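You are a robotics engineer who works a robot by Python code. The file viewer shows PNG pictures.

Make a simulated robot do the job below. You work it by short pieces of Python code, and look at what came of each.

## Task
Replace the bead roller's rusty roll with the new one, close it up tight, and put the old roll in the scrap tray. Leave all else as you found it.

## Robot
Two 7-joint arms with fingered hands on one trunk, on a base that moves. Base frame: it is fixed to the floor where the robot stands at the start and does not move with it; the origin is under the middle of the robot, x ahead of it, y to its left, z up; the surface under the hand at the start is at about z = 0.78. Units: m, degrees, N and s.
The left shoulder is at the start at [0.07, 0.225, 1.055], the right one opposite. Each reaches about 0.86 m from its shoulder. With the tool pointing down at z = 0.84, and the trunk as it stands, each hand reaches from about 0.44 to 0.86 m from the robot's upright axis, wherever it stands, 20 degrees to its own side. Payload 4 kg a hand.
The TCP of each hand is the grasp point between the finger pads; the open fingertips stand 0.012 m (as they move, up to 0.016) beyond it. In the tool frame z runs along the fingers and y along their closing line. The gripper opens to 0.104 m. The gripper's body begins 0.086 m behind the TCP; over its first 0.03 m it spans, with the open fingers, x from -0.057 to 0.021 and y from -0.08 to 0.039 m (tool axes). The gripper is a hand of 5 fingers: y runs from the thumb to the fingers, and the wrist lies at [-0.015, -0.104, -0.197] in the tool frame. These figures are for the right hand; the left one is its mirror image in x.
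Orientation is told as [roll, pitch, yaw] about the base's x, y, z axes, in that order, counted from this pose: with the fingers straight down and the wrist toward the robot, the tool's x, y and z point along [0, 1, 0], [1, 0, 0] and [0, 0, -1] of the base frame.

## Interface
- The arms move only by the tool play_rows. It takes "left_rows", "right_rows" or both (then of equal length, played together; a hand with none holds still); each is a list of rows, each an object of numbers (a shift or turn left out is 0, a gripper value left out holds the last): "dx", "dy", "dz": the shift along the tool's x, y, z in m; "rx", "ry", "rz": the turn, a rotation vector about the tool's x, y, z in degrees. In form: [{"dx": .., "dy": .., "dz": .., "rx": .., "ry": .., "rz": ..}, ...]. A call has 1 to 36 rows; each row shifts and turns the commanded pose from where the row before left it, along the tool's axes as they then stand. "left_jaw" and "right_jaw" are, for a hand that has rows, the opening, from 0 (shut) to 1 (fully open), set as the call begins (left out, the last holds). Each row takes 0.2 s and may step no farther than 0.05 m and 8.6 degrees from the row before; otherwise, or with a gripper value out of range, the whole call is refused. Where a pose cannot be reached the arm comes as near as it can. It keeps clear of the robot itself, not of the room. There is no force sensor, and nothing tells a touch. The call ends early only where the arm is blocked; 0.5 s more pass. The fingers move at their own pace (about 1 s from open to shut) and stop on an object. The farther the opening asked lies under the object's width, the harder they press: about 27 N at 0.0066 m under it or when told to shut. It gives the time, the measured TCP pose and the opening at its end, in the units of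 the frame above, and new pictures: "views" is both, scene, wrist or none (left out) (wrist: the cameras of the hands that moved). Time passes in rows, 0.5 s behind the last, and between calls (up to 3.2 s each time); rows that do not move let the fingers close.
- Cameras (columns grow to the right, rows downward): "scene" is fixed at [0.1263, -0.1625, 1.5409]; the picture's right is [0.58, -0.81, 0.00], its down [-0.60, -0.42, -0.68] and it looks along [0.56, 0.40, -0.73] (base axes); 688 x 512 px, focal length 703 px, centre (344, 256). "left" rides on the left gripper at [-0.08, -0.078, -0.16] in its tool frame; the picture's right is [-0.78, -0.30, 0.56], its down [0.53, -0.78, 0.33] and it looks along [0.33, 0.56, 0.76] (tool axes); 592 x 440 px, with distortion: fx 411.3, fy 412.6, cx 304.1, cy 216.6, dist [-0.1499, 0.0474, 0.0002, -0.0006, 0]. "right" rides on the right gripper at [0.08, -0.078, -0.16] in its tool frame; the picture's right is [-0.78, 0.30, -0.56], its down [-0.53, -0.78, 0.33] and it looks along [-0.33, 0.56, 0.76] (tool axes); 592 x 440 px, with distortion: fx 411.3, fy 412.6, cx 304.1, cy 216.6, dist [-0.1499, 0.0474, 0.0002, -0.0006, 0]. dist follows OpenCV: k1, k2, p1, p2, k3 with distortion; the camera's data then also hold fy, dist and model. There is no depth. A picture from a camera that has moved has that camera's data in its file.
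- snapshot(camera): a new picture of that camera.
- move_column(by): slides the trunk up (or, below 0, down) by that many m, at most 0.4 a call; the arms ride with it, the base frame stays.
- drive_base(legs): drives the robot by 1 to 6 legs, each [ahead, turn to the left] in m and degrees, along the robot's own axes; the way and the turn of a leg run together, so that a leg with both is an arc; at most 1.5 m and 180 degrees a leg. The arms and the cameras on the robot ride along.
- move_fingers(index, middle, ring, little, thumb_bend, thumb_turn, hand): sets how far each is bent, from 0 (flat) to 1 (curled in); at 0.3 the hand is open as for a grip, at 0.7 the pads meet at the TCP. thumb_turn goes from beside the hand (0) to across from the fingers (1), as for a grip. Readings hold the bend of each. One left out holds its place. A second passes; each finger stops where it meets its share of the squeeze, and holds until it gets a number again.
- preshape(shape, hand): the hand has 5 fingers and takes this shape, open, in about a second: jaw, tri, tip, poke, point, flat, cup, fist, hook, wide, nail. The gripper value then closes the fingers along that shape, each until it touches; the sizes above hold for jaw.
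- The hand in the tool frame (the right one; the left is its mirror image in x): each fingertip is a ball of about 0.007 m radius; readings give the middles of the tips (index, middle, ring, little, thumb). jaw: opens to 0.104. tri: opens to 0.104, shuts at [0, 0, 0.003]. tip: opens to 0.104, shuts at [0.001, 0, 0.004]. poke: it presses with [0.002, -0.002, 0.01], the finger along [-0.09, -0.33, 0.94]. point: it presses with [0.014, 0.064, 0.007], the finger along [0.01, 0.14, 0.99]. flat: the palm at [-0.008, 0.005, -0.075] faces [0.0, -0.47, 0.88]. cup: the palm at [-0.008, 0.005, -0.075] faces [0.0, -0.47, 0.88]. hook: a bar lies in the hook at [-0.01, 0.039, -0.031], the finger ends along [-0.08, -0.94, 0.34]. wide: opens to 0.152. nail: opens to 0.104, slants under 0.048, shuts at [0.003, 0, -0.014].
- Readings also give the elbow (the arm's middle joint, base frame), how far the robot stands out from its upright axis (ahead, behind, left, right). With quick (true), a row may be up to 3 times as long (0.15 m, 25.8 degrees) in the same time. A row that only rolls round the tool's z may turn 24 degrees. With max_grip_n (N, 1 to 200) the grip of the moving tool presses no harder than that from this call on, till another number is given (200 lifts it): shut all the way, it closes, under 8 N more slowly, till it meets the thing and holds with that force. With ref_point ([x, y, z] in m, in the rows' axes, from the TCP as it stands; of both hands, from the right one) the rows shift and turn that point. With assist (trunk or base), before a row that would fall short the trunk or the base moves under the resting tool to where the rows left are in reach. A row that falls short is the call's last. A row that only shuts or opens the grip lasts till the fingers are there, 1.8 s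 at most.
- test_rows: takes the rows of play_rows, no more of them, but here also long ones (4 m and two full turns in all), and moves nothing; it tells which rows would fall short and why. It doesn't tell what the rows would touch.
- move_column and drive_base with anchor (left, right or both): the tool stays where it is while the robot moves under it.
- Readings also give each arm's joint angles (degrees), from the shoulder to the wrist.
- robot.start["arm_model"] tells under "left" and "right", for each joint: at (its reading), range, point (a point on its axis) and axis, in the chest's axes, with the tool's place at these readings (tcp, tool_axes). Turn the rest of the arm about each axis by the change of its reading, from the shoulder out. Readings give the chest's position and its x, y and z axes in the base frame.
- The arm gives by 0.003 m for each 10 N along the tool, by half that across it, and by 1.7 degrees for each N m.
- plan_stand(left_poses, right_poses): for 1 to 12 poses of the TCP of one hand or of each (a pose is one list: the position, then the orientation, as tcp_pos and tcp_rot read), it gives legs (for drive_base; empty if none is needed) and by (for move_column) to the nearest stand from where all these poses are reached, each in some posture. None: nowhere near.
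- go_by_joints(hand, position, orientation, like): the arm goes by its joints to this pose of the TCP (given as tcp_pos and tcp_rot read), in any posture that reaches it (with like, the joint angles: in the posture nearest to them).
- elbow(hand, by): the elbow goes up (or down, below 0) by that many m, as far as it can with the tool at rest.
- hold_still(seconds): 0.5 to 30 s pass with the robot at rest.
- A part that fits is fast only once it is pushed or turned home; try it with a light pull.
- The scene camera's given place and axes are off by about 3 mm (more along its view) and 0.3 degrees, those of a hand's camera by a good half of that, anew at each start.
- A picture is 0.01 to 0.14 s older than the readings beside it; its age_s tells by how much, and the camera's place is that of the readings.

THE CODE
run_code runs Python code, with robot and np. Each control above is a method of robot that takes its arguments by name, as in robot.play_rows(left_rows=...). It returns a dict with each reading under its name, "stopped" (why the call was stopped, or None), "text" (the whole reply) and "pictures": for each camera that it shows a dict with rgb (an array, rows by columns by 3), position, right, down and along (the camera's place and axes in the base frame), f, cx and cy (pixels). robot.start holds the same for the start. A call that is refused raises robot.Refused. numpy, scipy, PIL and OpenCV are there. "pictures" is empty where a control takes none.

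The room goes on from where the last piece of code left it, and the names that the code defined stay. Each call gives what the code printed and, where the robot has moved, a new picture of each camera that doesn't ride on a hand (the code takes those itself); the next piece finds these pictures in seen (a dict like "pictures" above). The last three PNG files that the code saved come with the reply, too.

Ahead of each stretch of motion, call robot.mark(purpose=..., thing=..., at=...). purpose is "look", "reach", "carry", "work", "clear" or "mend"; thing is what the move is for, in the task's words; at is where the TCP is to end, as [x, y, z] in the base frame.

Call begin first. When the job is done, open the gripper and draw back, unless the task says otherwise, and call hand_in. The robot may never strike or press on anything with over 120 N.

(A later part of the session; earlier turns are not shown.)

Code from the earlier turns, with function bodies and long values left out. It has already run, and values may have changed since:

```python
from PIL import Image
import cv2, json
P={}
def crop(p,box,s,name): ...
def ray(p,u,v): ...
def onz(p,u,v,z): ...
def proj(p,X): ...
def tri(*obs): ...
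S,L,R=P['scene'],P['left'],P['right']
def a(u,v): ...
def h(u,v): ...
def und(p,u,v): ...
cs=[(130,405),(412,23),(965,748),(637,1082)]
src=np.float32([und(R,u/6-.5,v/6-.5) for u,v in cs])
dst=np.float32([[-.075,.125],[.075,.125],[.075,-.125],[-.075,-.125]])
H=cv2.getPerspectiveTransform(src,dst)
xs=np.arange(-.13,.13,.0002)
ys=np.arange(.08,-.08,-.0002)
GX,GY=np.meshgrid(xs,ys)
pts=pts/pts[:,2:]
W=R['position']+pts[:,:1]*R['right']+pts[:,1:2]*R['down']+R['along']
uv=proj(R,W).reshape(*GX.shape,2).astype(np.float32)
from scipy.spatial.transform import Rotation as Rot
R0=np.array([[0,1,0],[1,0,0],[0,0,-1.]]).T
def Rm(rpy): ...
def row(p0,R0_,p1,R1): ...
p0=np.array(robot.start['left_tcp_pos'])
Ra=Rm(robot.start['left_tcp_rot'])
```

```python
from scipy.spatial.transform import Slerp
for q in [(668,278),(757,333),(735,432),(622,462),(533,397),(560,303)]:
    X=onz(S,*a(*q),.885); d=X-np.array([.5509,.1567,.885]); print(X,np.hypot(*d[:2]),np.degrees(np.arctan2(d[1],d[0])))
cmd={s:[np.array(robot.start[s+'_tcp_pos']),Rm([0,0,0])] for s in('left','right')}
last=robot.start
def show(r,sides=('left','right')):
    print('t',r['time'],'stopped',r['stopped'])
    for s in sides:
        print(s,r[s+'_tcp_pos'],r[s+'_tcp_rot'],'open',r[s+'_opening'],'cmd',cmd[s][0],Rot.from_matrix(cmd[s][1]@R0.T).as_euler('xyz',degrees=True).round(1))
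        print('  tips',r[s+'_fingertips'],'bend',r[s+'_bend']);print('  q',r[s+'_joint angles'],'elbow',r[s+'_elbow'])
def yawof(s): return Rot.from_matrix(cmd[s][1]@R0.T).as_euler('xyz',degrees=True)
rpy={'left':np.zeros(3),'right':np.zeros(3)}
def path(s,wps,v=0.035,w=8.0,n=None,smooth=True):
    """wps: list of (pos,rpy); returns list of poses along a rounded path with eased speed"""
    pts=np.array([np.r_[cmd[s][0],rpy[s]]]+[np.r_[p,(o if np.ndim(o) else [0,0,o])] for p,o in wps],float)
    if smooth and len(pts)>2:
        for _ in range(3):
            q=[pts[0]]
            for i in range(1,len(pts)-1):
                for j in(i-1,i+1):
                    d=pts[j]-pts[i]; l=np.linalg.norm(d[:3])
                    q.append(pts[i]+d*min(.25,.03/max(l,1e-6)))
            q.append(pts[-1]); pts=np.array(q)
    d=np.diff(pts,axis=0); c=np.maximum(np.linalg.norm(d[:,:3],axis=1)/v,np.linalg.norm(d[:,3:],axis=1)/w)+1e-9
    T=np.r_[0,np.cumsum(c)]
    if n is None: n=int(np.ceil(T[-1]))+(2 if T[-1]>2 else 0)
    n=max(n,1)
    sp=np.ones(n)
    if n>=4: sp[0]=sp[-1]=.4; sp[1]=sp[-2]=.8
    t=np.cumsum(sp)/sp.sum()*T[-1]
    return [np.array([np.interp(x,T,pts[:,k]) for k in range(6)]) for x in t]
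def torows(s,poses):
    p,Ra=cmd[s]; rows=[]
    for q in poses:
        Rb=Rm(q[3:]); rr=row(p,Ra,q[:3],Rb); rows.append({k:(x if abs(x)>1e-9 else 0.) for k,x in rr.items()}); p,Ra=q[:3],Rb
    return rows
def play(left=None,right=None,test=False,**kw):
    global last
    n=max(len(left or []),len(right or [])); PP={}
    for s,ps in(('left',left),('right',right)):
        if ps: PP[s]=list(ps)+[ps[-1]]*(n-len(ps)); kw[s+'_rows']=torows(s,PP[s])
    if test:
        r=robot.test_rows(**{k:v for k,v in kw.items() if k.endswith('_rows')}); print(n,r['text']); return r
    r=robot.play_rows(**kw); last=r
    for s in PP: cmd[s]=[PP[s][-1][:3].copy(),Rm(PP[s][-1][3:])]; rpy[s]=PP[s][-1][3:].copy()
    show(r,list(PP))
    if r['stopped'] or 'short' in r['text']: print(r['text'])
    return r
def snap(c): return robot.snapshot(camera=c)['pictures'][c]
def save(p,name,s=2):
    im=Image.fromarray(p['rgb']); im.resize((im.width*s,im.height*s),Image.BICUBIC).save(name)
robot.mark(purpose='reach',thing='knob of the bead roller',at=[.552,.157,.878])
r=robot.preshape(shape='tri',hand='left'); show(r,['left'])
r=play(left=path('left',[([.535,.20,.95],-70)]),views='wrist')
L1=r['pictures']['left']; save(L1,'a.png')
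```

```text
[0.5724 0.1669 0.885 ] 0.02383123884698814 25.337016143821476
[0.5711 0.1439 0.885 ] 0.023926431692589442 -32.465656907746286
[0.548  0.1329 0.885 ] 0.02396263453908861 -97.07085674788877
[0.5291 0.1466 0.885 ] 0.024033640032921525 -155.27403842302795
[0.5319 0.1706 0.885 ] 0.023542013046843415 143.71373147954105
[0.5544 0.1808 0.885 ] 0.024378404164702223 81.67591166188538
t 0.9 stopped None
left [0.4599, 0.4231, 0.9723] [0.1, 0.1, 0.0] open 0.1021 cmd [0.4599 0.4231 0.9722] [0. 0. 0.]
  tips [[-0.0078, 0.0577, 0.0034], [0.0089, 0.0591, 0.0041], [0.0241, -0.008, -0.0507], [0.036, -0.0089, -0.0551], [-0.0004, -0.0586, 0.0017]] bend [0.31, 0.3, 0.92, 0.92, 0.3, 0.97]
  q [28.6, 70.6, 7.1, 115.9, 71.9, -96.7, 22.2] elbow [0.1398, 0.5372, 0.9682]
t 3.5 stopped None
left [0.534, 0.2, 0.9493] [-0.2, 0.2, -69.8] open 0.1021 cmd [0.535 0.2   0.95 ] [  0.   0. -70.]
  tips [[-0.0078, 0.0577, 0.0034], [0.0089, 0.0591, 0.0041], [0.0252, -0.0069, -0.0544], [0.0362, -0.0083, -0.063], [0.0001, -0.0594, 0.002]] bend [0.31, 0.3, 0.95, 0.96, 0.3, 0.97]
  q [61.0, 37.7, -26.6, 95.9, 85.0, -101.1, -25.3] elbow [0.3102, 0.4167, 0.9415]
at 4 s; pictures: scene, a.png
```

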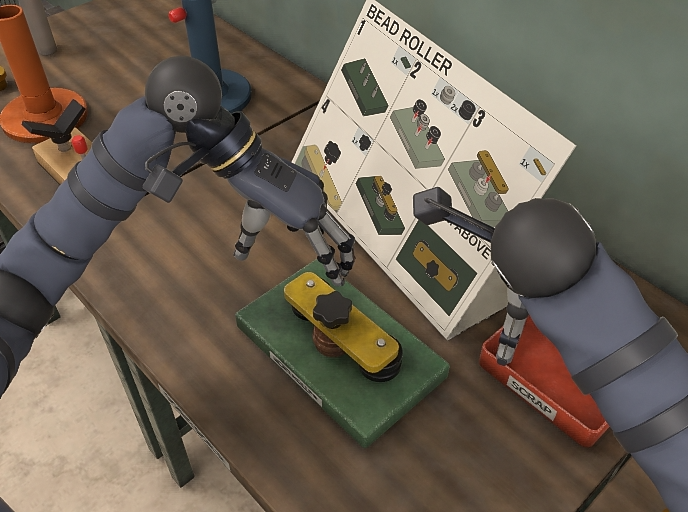

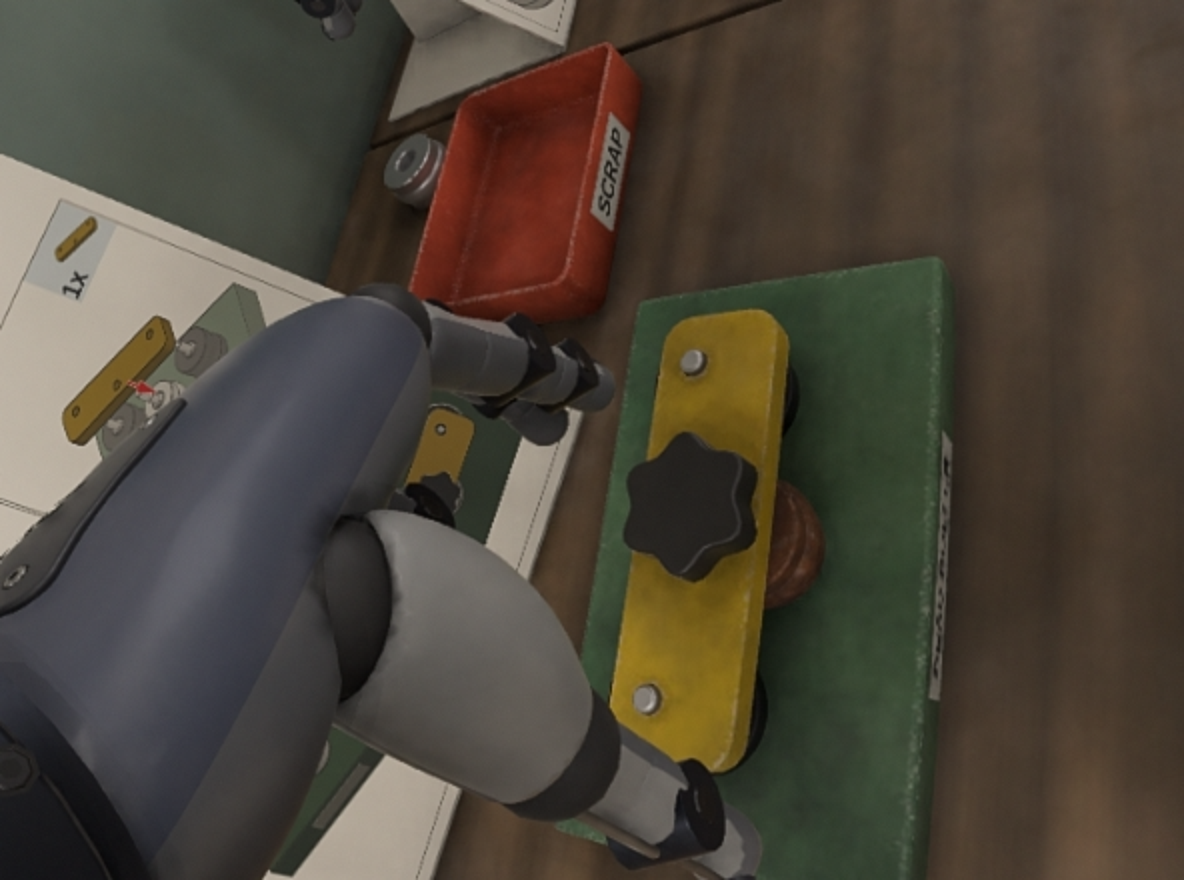

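```python
crop(L1,(290,140,430,400),5,'a.png')
crop(L1,(300,205,400,305),12,'b.png')
crop(L1,(180,50,250,120),12,'c.png')
```

```text
at 4 s; pictures: a.png, b.png, c.png
```

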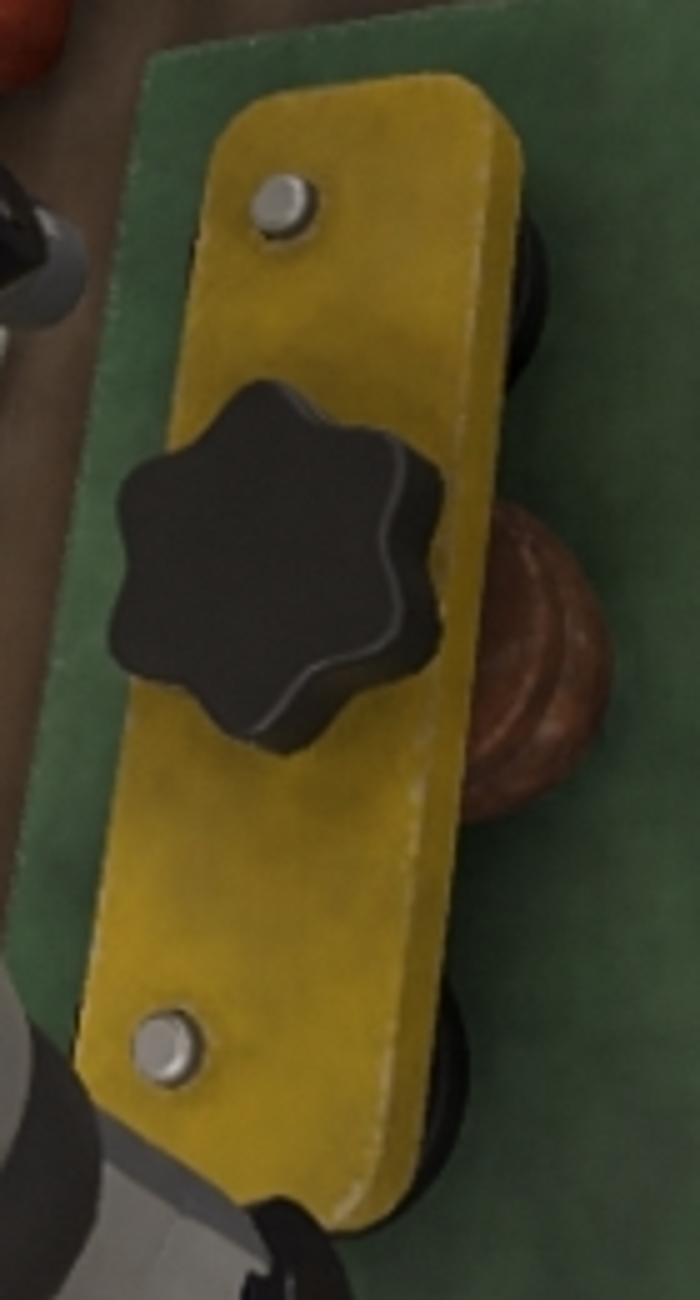

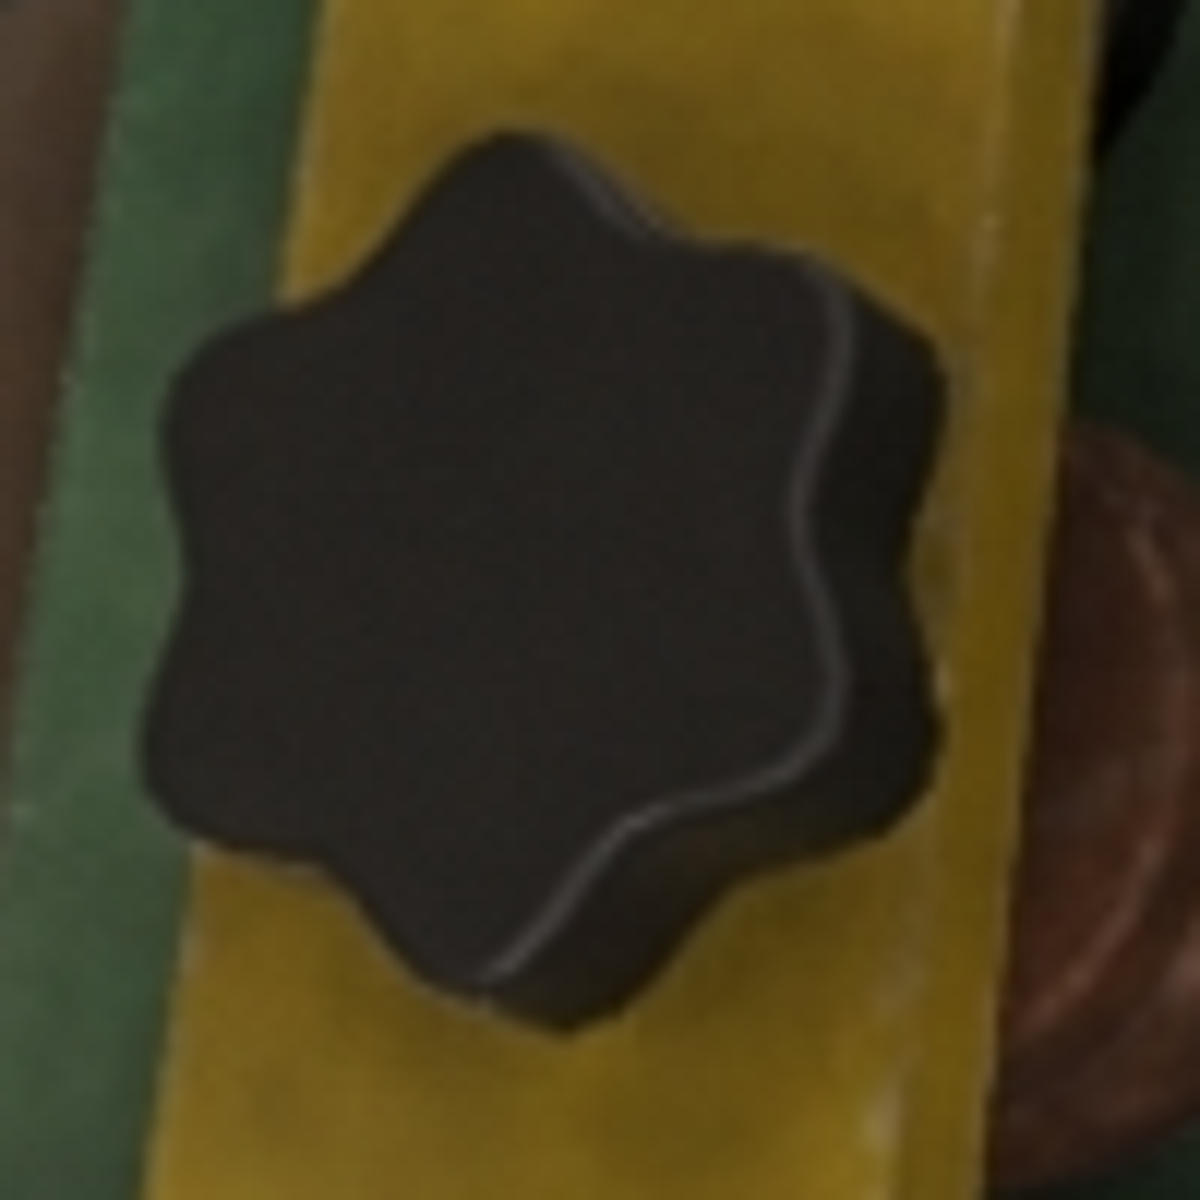

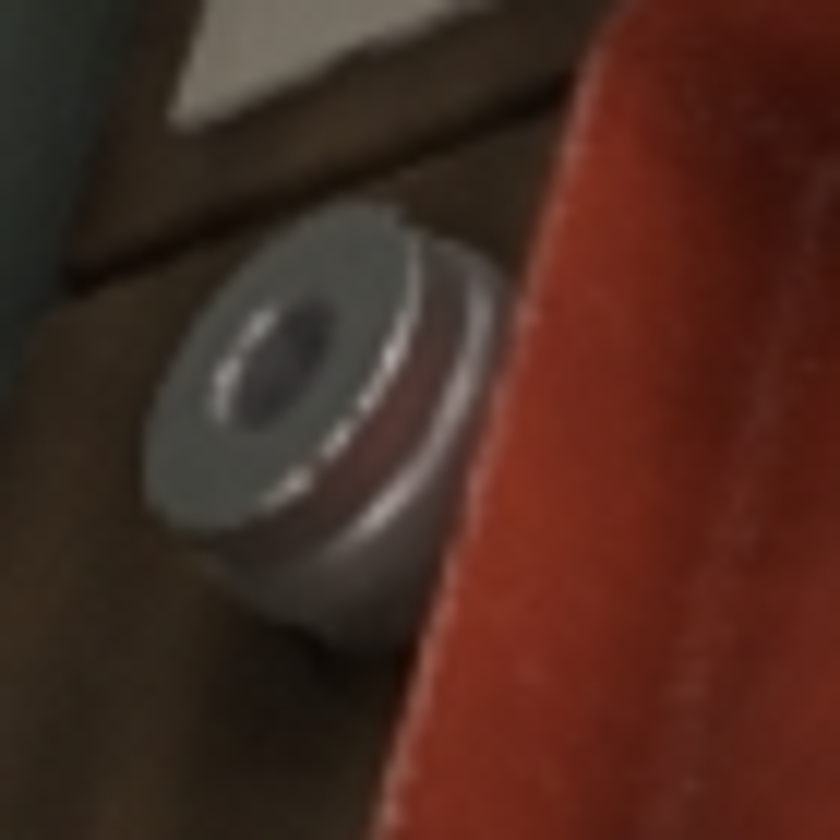

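```python
def cc(box,s): return lambda u,v:(box[0]+u/s-.5,box[1]+v/s-.5)
la=cc((290,140),5); lb=cc((300,205),12); lc=cc((180,50),12)
print('pinL',tri((S,*a(512,227)),(L1,*la(162,1046))), tri((L,460+627/6-.5,207/6-.5),(L1,*la(162,1046))))
print('pinR',tri((S,*a(937,582)),(L1,*la(278,203))))
print('knob',tri((S,*a(646,368)),(L1,*lb(497,553))))
for z in(.885,):
    Q=np.array([onz(L1,*lb(*q),z) for q in [(520,128),(830,283),(830,745),(470,995),(150,790),(178,375)]])
    c=Q.mean(0);print(c); d=Q-c; print(np.hypot(d[:,0],d[:,1]),np.degrees(np.arctan2(d[:,1],d[:,0])))
    Q=np.array([onz(L1,*lb(*q),z) for q in [(660,240),(800,510),(635,825),(335,870),(185,580),(335,295)]])
    c=Q.mean(0);print(c); d=Q-c; print(np.hypot(d[:,0],d[:,1]),np.degrees(np.arctan2(d[:,1],d[:,0])))
top=onz(L1,*lb(830,745),.885)
for t in (.010,.012,.014,.016): print(t,(proj(L1,top-[0,0,t])+.5-[300,205])*12)
print('base',tri((S,*a(848,1160)),(L1,*h(940,260))),tri((S,*a(1348,722)),(L1,*h(640,300))),tri((R,*h(205,542)),(L1,*h(640,300))))
print('tray',tri((R,*h(475,310)),(L1,*h(412,300))),tri((R,*h(700,525)),(L1,*h(462,97))),tri((R,*h(315,475)),(L1,*h(568,283))))
for z in(.815,.82,.825): print('new',onz(L1,*lc(280,365),z),np.linalg.norm(onz(L1,*lc(385,208),z)-onz(L1,*lc(175,525),z)))
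```

```text
pinL (array([0.5848, 0.2161, 0.8586]), [0.0017606859489518129, 0.0017606859489516112]) (array([0.5858, 0.2158, 0.8592]), [0.0005741903219251845, 0.0005741903219252079])
pinR (array([0.5599, 0.0908, 0.8577]), [0.0016718417612098812, 0.0016718417612099656])
knob (array([0.5533, 0.1575, 0.8838]), [0.0013662937802461932, 0.0013662937802462578])
[0.5547 0.1571 0.885 ]
[0.0245 0.024  0.0245 0.0248 0.0244 0.0246] [ -97.9123 -154.0495  142.7316   84.4917   23.828   -36.4587]
[0.5548 0.1572 0.885 ]
[0.0195 0.019  0.0188 0.0193 0.0196 0.0194] [-127.1156  174.978   115.5041   57.7451   -6.4829  -62.4841]
0.01 [[909.8362 788.8248]]
0.012 [[925.2845 797.2637]]
0.014 [[940.5444 805.599 ]]
0.016 [[955.619  813.8326]]
base (array([0.4676, 0.0483, 0.8065]), [0.0010403527530252342, 0.001040352753025294]) (array([0.6092, 0.0192, 0.8113]), [0.0020719549407500534, 0.002071954940750057]) (array([0.6129, 0.0146, 0.8068]), [0.001349716476279295, 0.0013497164762793703])
tray (array([ 0.7641, -0.0314,  0.8263]), [0.0001511001752967448, 0.00015110017529666245]) (array([ 0.7351, -0.1851,  0.8274]), [0.0015236486346804094, 0.0015236486346801503]) (array([ 0.6564, -0.0087,  0.8122]), [0.0002488776963099496, 0.00024887769631005074])
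new [ 0.8009 -0.1712  0.815 ] 0.0458265707819325
new [ 0.7947 -0.1641  0.82  ] 0.045054819842526496
new [ 0.7885 -0.1571  0.825 ] 0.04428306890312045
at 4 s; pictures: none, as the robot has not moved
```

```python
K=np.array([.5548,.1572])
ps=path('left',[([*K,.91],-186)])
play(left=ps+path('left',[([*K,.91],-186)],n=1),test=True)
r=play(left=ps,left_jaw=0.72,views='wrist')
L2=r['pictures']['left']; save(L2,'a.png')
```

```text
18 every row is in reach
left fingertips at the last pose, as now bent (base frame): [[0.497, 0.171, 0.908], [0.495, 0.154, 0.907], [0.559, 0.132, 0.966], [0.558, 0.121, 0.973], [0.614, 0.151, 0.909]]
t 7.3 stopped None
left [0.5534, 0.1572, 0.9109] [0.3, -0.1, 174.1] open 0.0748 cmd [0.5548 0.1572 0.91  ] [  0.   0. 174.]
  tips [[-0.0076, 0.0434, 0.0042], [0.0082, 0.0446, 0.0047], [0.0252, -0.0069, -0.0544], [0.0362, -0.0083, -0.063], [-0.0006, -0.0447, 0.0025]] bend [0.41, 0.41, 0.95, 0.96, 0.42, 0.99]
  q [107.6, 12.0, -120.7, 50.1, 137.3, -115.2, -152.2] elbow [0.3839, 0.2773, 1.1408]
at 7 s; pictures: scene, a.png
```

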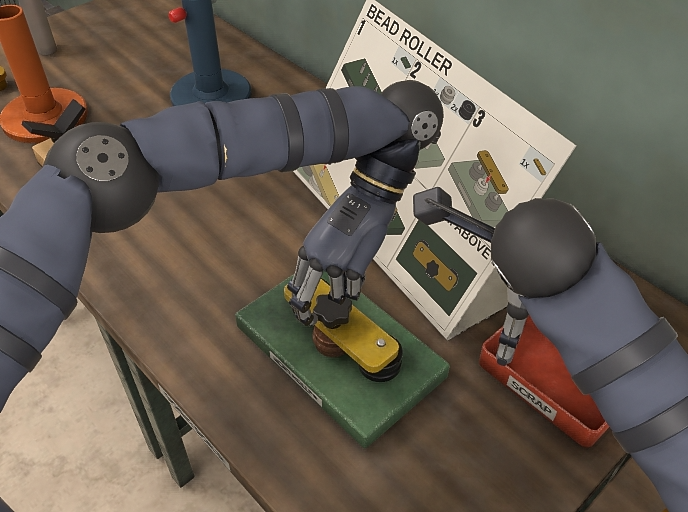

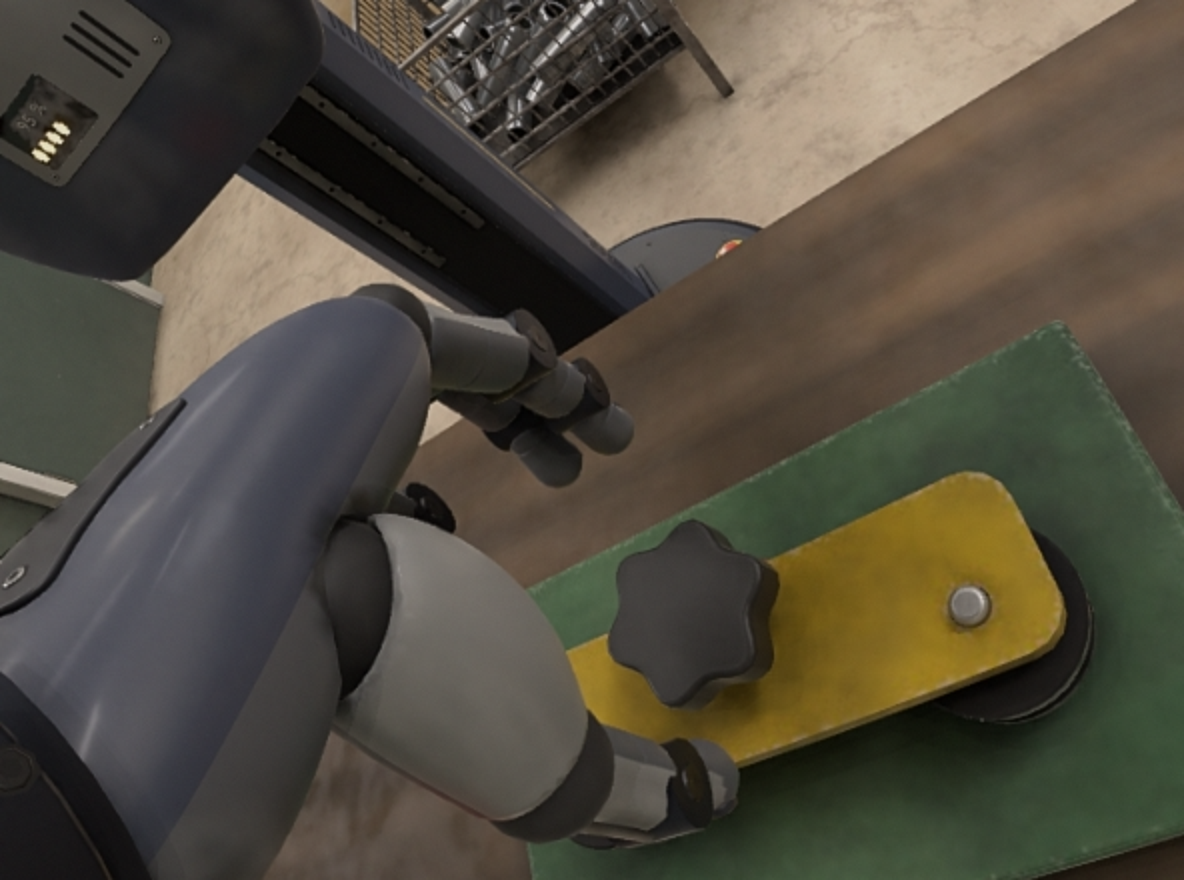

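```python
def overlay(p,box,s,curves,name,gain=1.0):
    im=np.array(Image.fromarray(p['rgb']).crop(box).resize((int((box[2]-box[0])*s),int((box[3]-box[1])*s)),Image.BICUBIC))
    if gain!=1: im=(255*(im/255.)**(1/gain)).astype(np.uint8)
    cols=[(0,255,255),(255,0,255),(0,255,0),(255,128,0),(255,255,255),(80,120,255)]
    for i,c in enumerate(curves):
        uv=(proj(p,c)+.5-np.array(box[:2]))*s
        for u,v in uv:
            if abs(u)<1e4 and abs(v)<1e4: cv2.circle(im,(int(round(u)),int(round(v))),1 if len(uv)>1 else 4,cols[i%6],-1)
    Image.fromarray(im).save(name); return im
th=np.radians(np.arange(0,360,3.))
def circ(c,r): return np.array(c)+np.c_[r*np.cos(th),r*np.sin(th),0*th]
def star(c,ang):
    r=.0219+.0026*np.cos(6*(th-np.radians(ang))); return np.array(c)+np.c_[r*np.cos(th),r*np.sin(th),0*th]
overlay(L2,(295,250,405,360),10,[star([*K,.885],24),star([*K,.873],24)],'a.png',1.6)
overlay(L1,(300,205,400,305),10,[star([*K,.885],24),star([*K,.873],24)],'b.png',1.6)
print(tri((L1,*la(162,1046)),(L2,*h(967,603))))
print(tri((L1,*lb(497,553)),(L2,*h(682,613))))
```

```text
(array([0.5873, 0.2156, 0.8577]), [0.00012519534849505119, 0.00012519534849512938])
(array([0.5553, 0.1565, 0.883 ]), [0.00023448510414971938, 0.00023448510414964585])
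at 7 s; pictures: a.png, b.png
```

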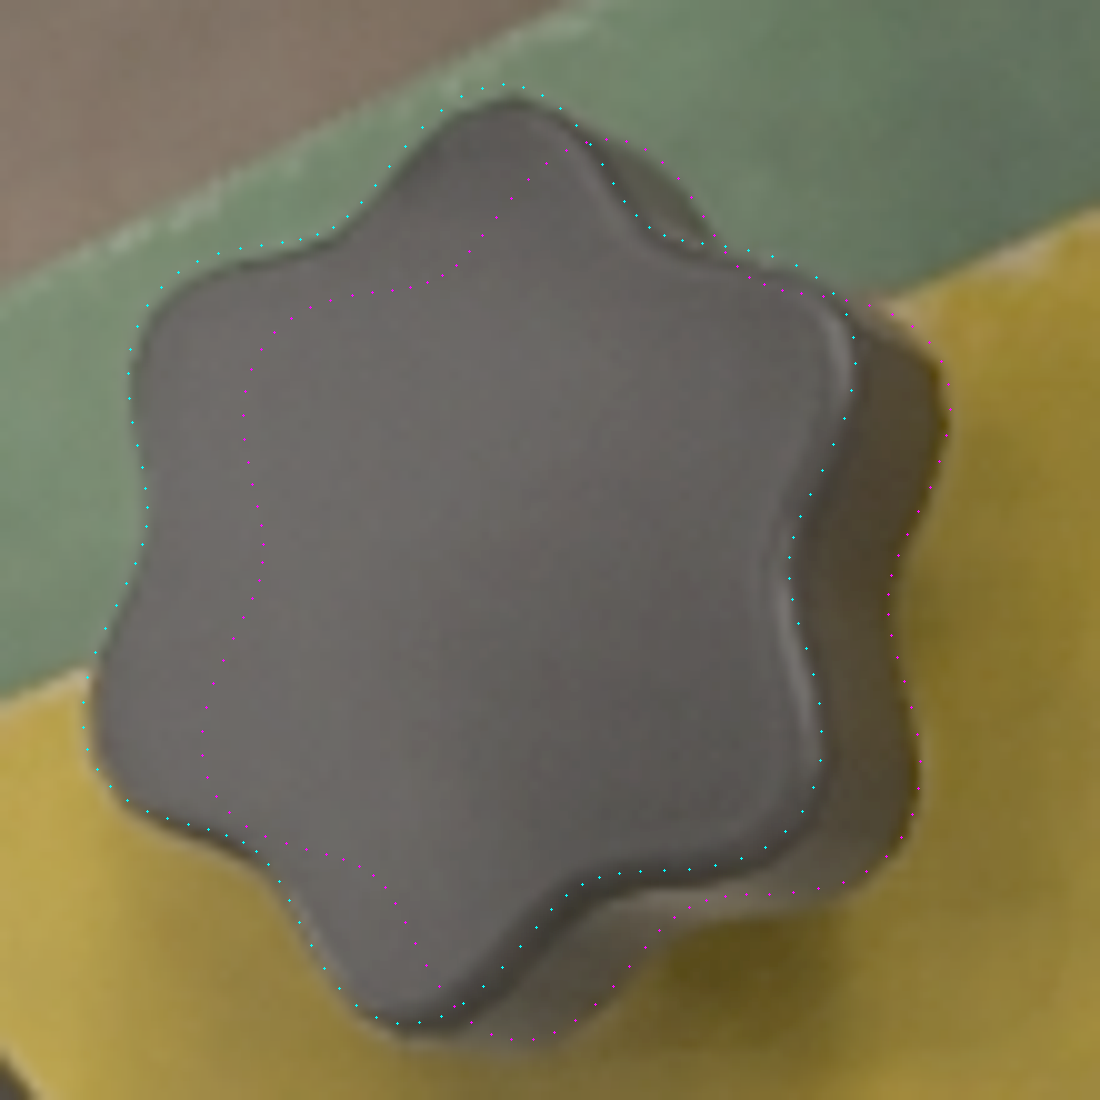

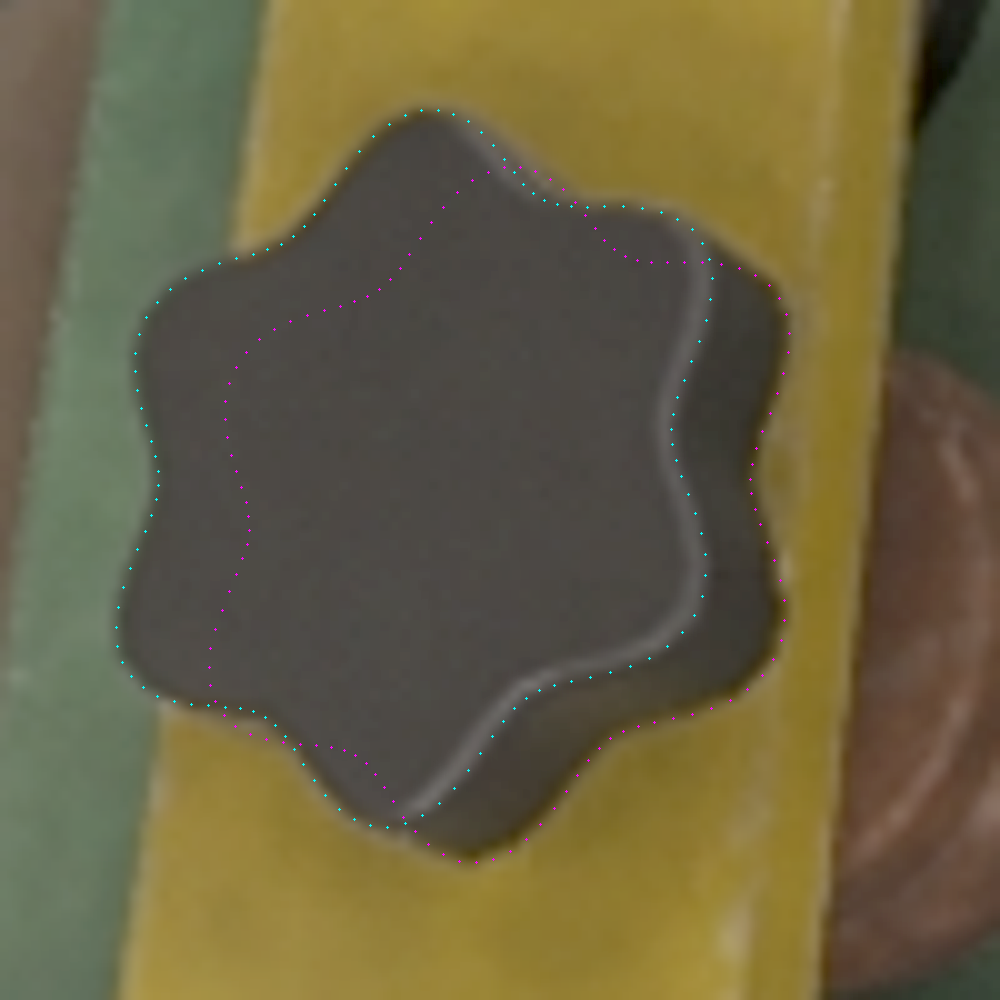

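```python
KC=np.array([.5561,.1570])
def hold(s,n=1): return [np.r_[cmd[s][0],rpy[s]]]*n
r=play(left=path('left',[([*KC,.880],-186)],n=3))
robot.mark(purpose='work',thing='knob of the bead roller (unscrew)',at=[*KC,.880])
r=play(left=hold('left'),left_jaw=0.0,views='wrist'); L3=r['pictures']['left']
r=play(left=path('left',[([*KC,.880],-146)],n=5,w=12),views='both'); L4=r['pictures']['left']
save(L3,'a.png');save(L4,'b.png')
S4=r['pictures']['scene']
Image.fromarray(np.hstack([np.array(crop(S,(225,245,465,455),3,'c.png')),np.array(crop(S4,(225,245,465,455),3,'c.png'))])).save('c.png')
```

```text
t 8.2 stopped None
left [0.556, 0.1558, 0.8819] [0.3, -0.1, 174.2] open 0.0748 cmd [0.5561 0.157  0.88  ] [  0.   0. 174.]
  tips [[-0.0076, 0.0434, 0.0042], [0.0082, 0.0446, 0.0047], [0.0252, -0.0069, -0.0544], [0.0362, -0.0083, -0.063], [-0.0006, -0.0447, 0.0025]] bend [0.41, 0.41, 0.95, 0.96, 0.42, 0.99]
  q [104.5, 12.1, -120.1, 50.2, 135.2, -112.8, -152.4] elbow [0.3893, 0.2775, 1.127]
t 10.5 stopped None
left [0.5556, 0.1561, 0.882] [0.3, -0.1, 174.2] open 0.0366 cmd [0.5561 0.157  0.88  ] [  0.   0. 174.]
  tips [[-0.01, 0.028, 0.0043], [0.0093, 0.0279, 0.004], [0.0255, -0.0072, -0.0613], [0.0359, -0.0069, -0.0663], [0.0002, -0.025, 0.0038]] bend [0.54, 0.54, 0.98, 0.99, 0.56, 1.0]
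  q [104.5, 12.1, -120.1, 50.2, 135.2, -112.8, -152.4] elbow [0.3887, 0.2787, 1.1288]
t 11.9 stopped None
left [0.5541, 0.1581, 0.8817] [0.0, -0.1, -145.9] open 0.0356 cmd [0.5561 0.157  0.88  ] [   0.    0. -146.]
  tips [[-0.01, 0.028, 0.0043], [0.0093, 0.0279, 0.004], [0.0245, -0.0046, -0.0657], [0.0371, -0.006, -0.0695], [0.0002, -0.025, 0.0038]] bend [0.54, 0.54, 1.0, 1.0, 0.56, 1.0]
  q [104.0, 23.1, -115.7, 57.2, 144.9, -97.9, -116.9] elbow [0.3735, 0.34, 1.119]
at 12 s; pictures: scene, a.png, b.png, c.png
```

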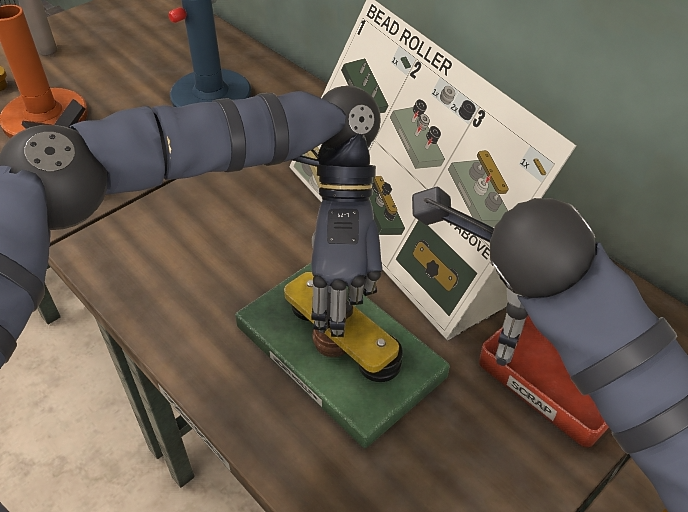

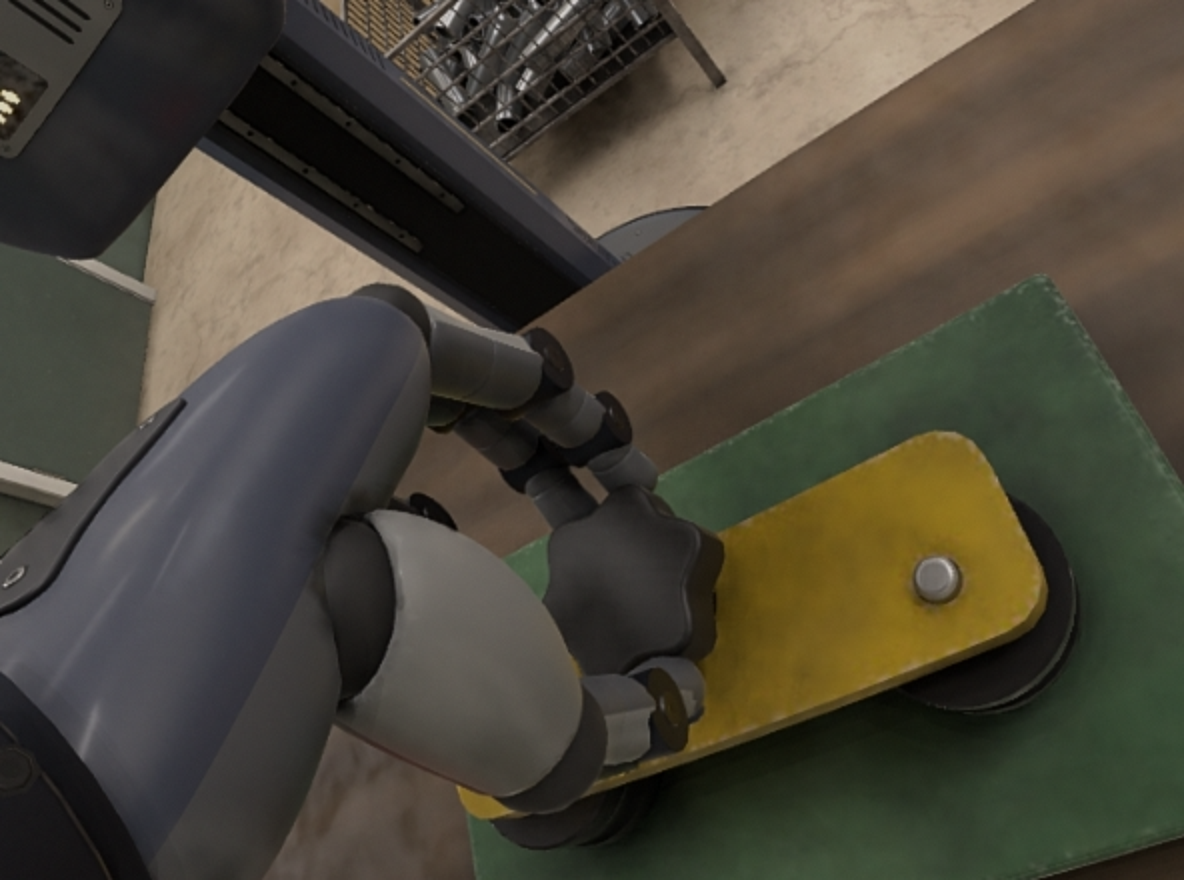

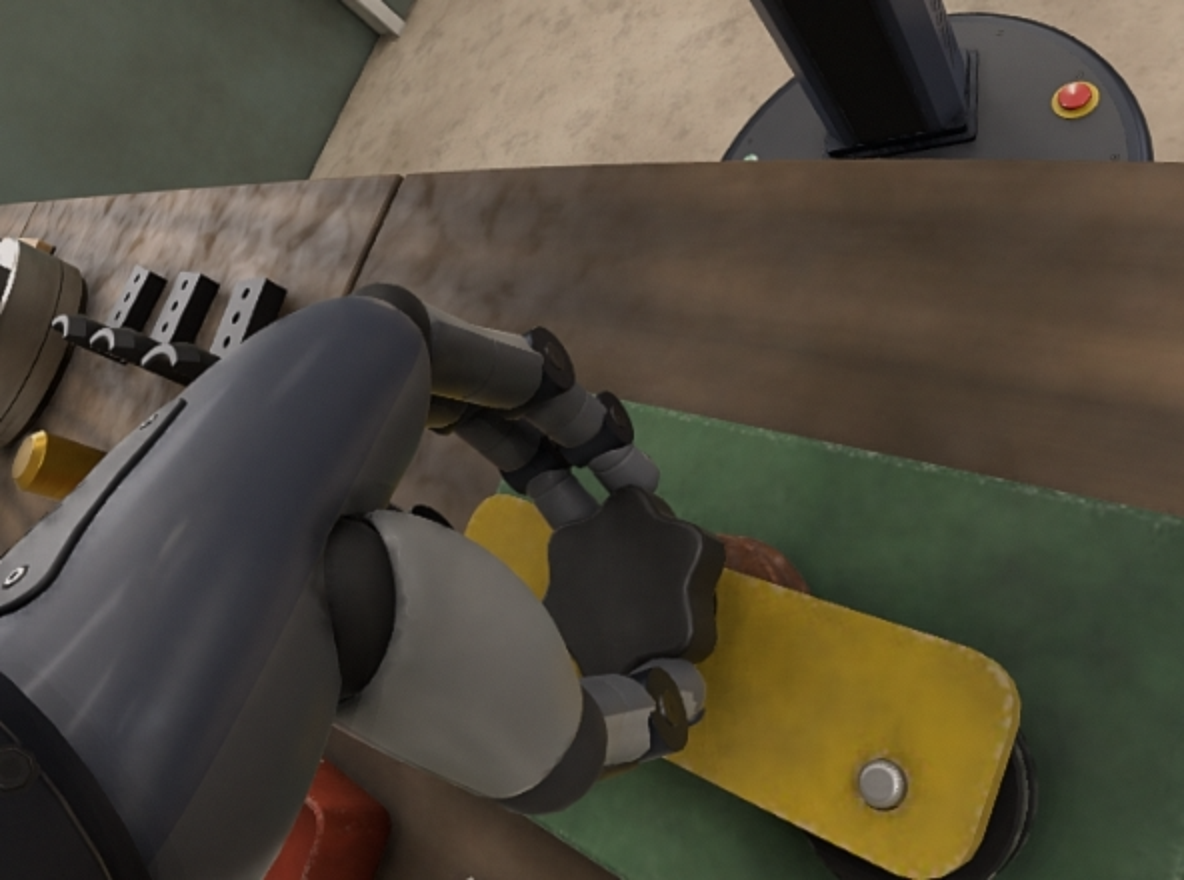

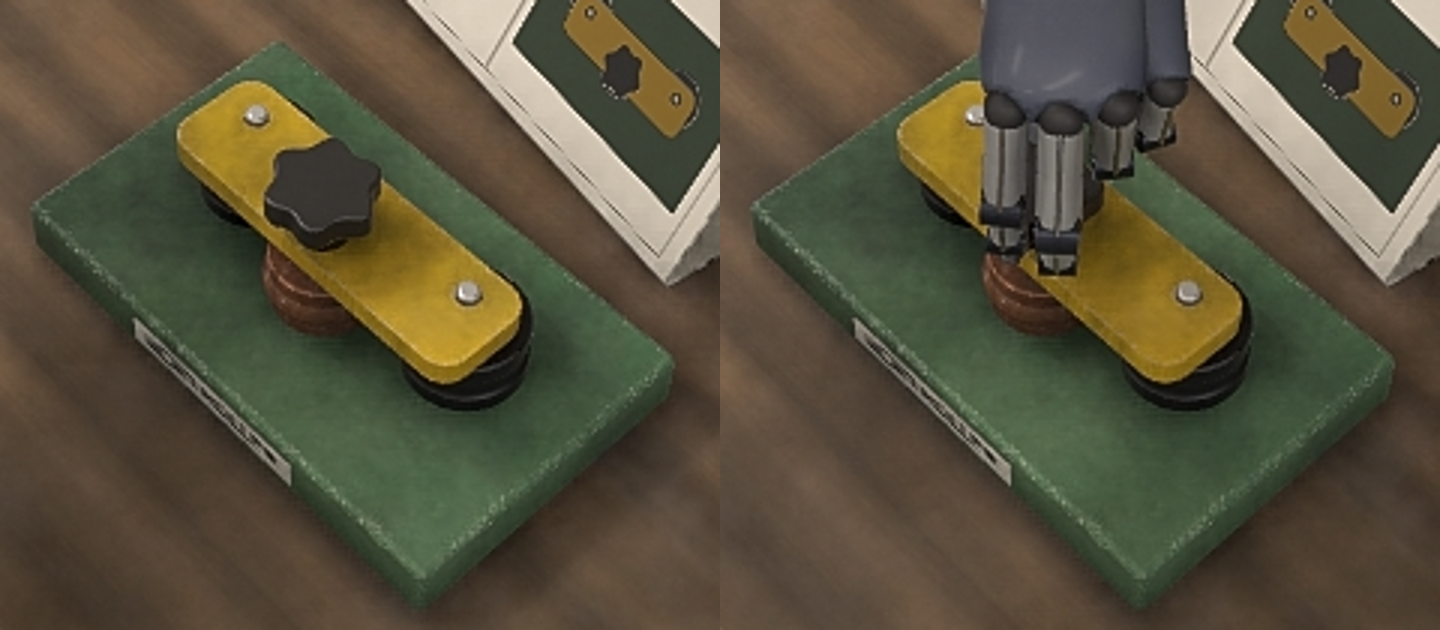

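```python
ps=path('left',[([*KC,.880],54)],w=14)
play(left=ps,test=True)
r=play(left=ps,views='both'); L5=r['pictures']['left']; S5=r['pictures']['scene']
save(L5,'a.png'); crop(S5,(225,245,465,455),4,'b.png')
```

```text
17 every row is in reach
left fingertips at the last pose, as now bent (base frame): [[0.58, 0.174, 0.877], [0.565, 0.185, 0.877], [0.533, 0.169, 0.947], [0.522, 0.174, 0.951], [0.541, 0.137, 0.878]]
t 15.7 stopped None
left [0.5554, 0.1545, 0.8835] [-0.6, 0.3, 53.8] open 0.0343 cmd [0.5561 0.157  0.88  ] [ 0.  0. 54.]
  tips [[-0.0081, 0.0257, 0.0041], [0.009, 0.0275, 0.0046], [0.0245, -0.0046, -0.0657], [0.0371, -0.006, -0.0695], [0.0009, -0.0267, 0.0024]] bend [0.55, 0.55, 1.0, 1.0, 0.58, 1.0]
  q [118.7, 22.8, -122.3, 101.6, 82.3, -87.3, 127.6] elbow [0.3471, 0.3364, 1.1953]
at 16 s; pictures: scene, a.png, b.png
```

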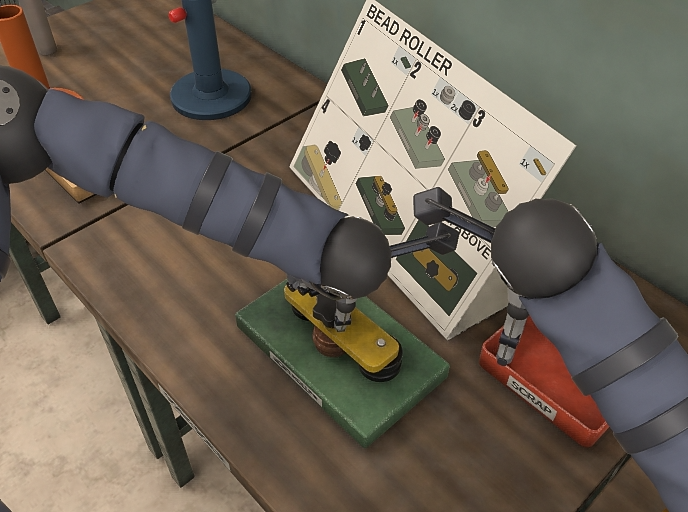

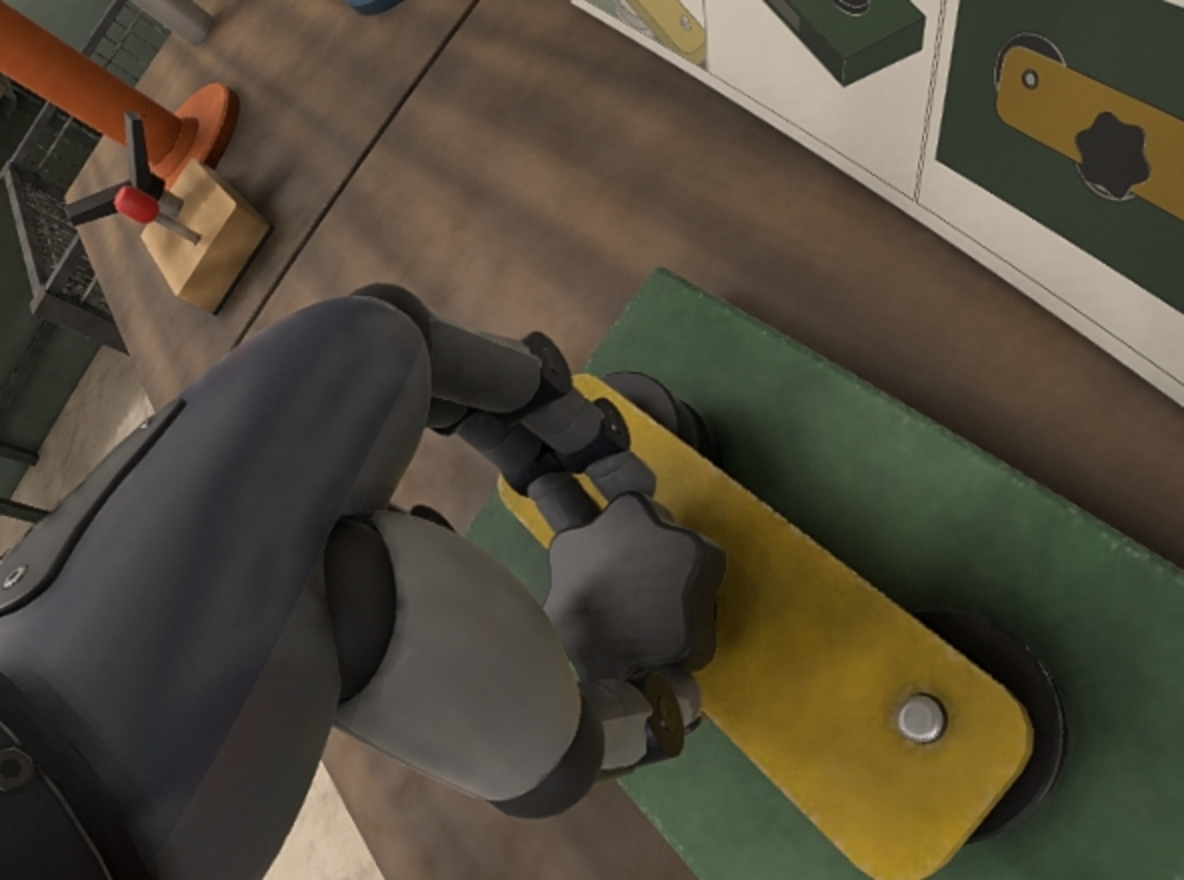

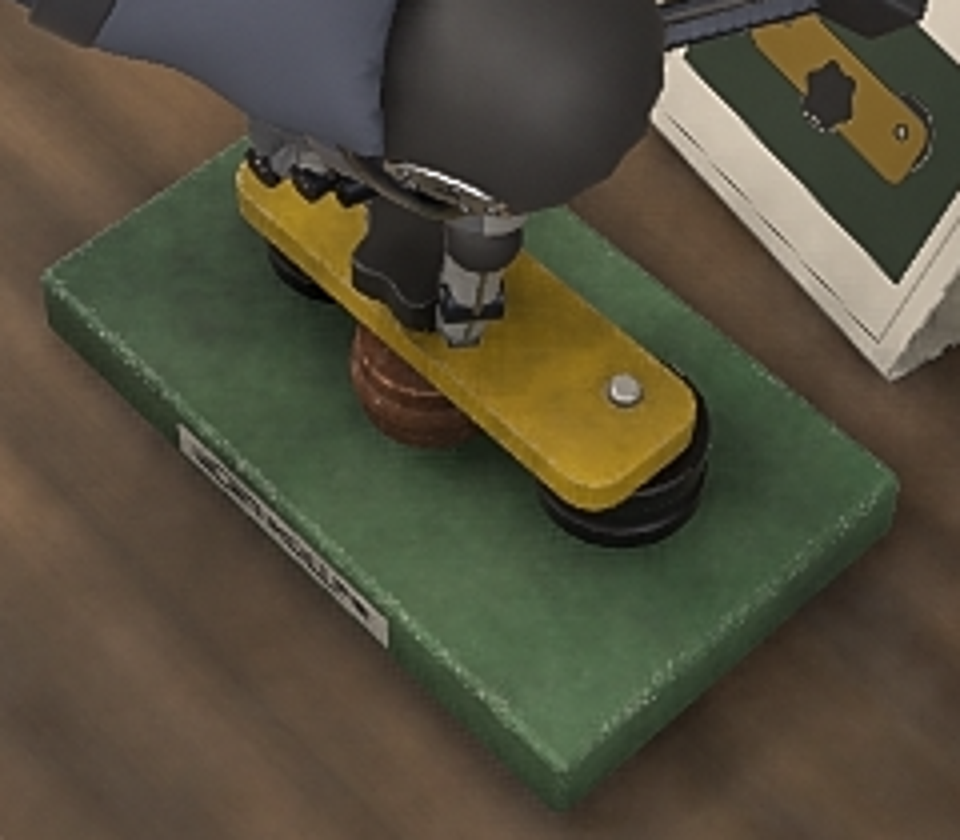

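```python
box=(305,280,360,335)
KS=onz(S,*a(646,368),.884)
A=overlay(S,box,12,[star(KS,24),star(KS-[0,0,.012],24)],'a.png',1.7)
B=overlay(S5,box,12,[star(KS,24),star(KS-[0,0,.012],24)],'a.png',1.7)
Image.fromarray(np.hstack([A,B])).save('a.png')
print((proj(S,KS+[0,0,.001])-proj(S,KS))*12)
print(r['chest position'],r['trunk travel left (down, up)'])
```

```text
[[-0.1233 -6.3213]]
[0.001, -0.0006, 1.0555] [-0.55, 0.39]
at 16 s; pictures: a.png
```

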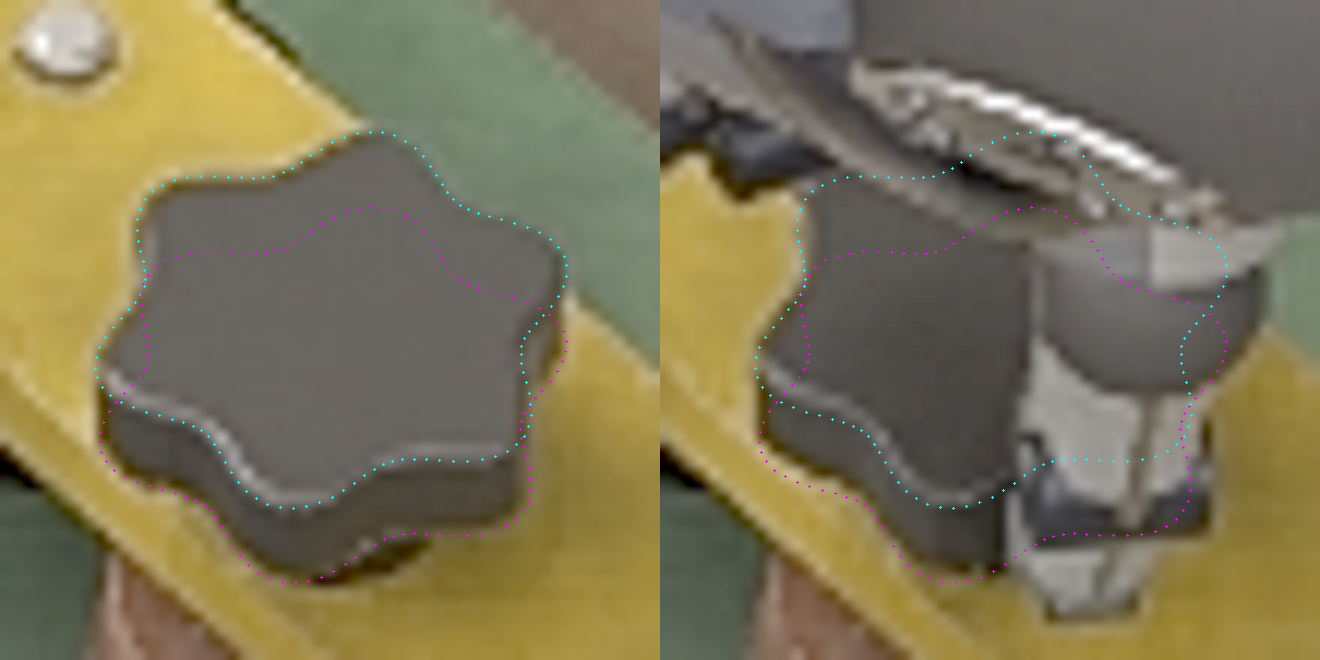

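```python
r=play(left=path('left',[([*KC,.8855],54)],n=2),views='both'); L6=r['pictures']['left']; S6=r['pictures']['scene']
B=overlay(S6,box,12,[star(KS,24),star(KS-[0,0,.012],24)],'a.png',1.7)
save(L6,'b.png')
```

```text
t 16.3 stopped None
left [0.5553, 0.1546, 0.884] [-0.3, 0.2, 54.1] open 0.034 cmd [0.5561 0.157  0.8855] [ 0.  0. 54.]
  tips [[-0.0081, 0.0257, 0.0041], [0.009, 0.0275, 0.0046], [0.0245, -0.0046, -0.0657], [0.0371, -0.006, -0.0695], [0.0005, -0.0268, 0.0032]] bend [0.55, 0.55, 1.0, 1.0, 0.57, 1.0]
  q [118.8, 22.7, -122.2, 101.4, 82.7, -87.7, 127.4] elbow [0.3471, 0.3364, 1.1953]
at 16 s; pictures: scene, a.png, b.png
```

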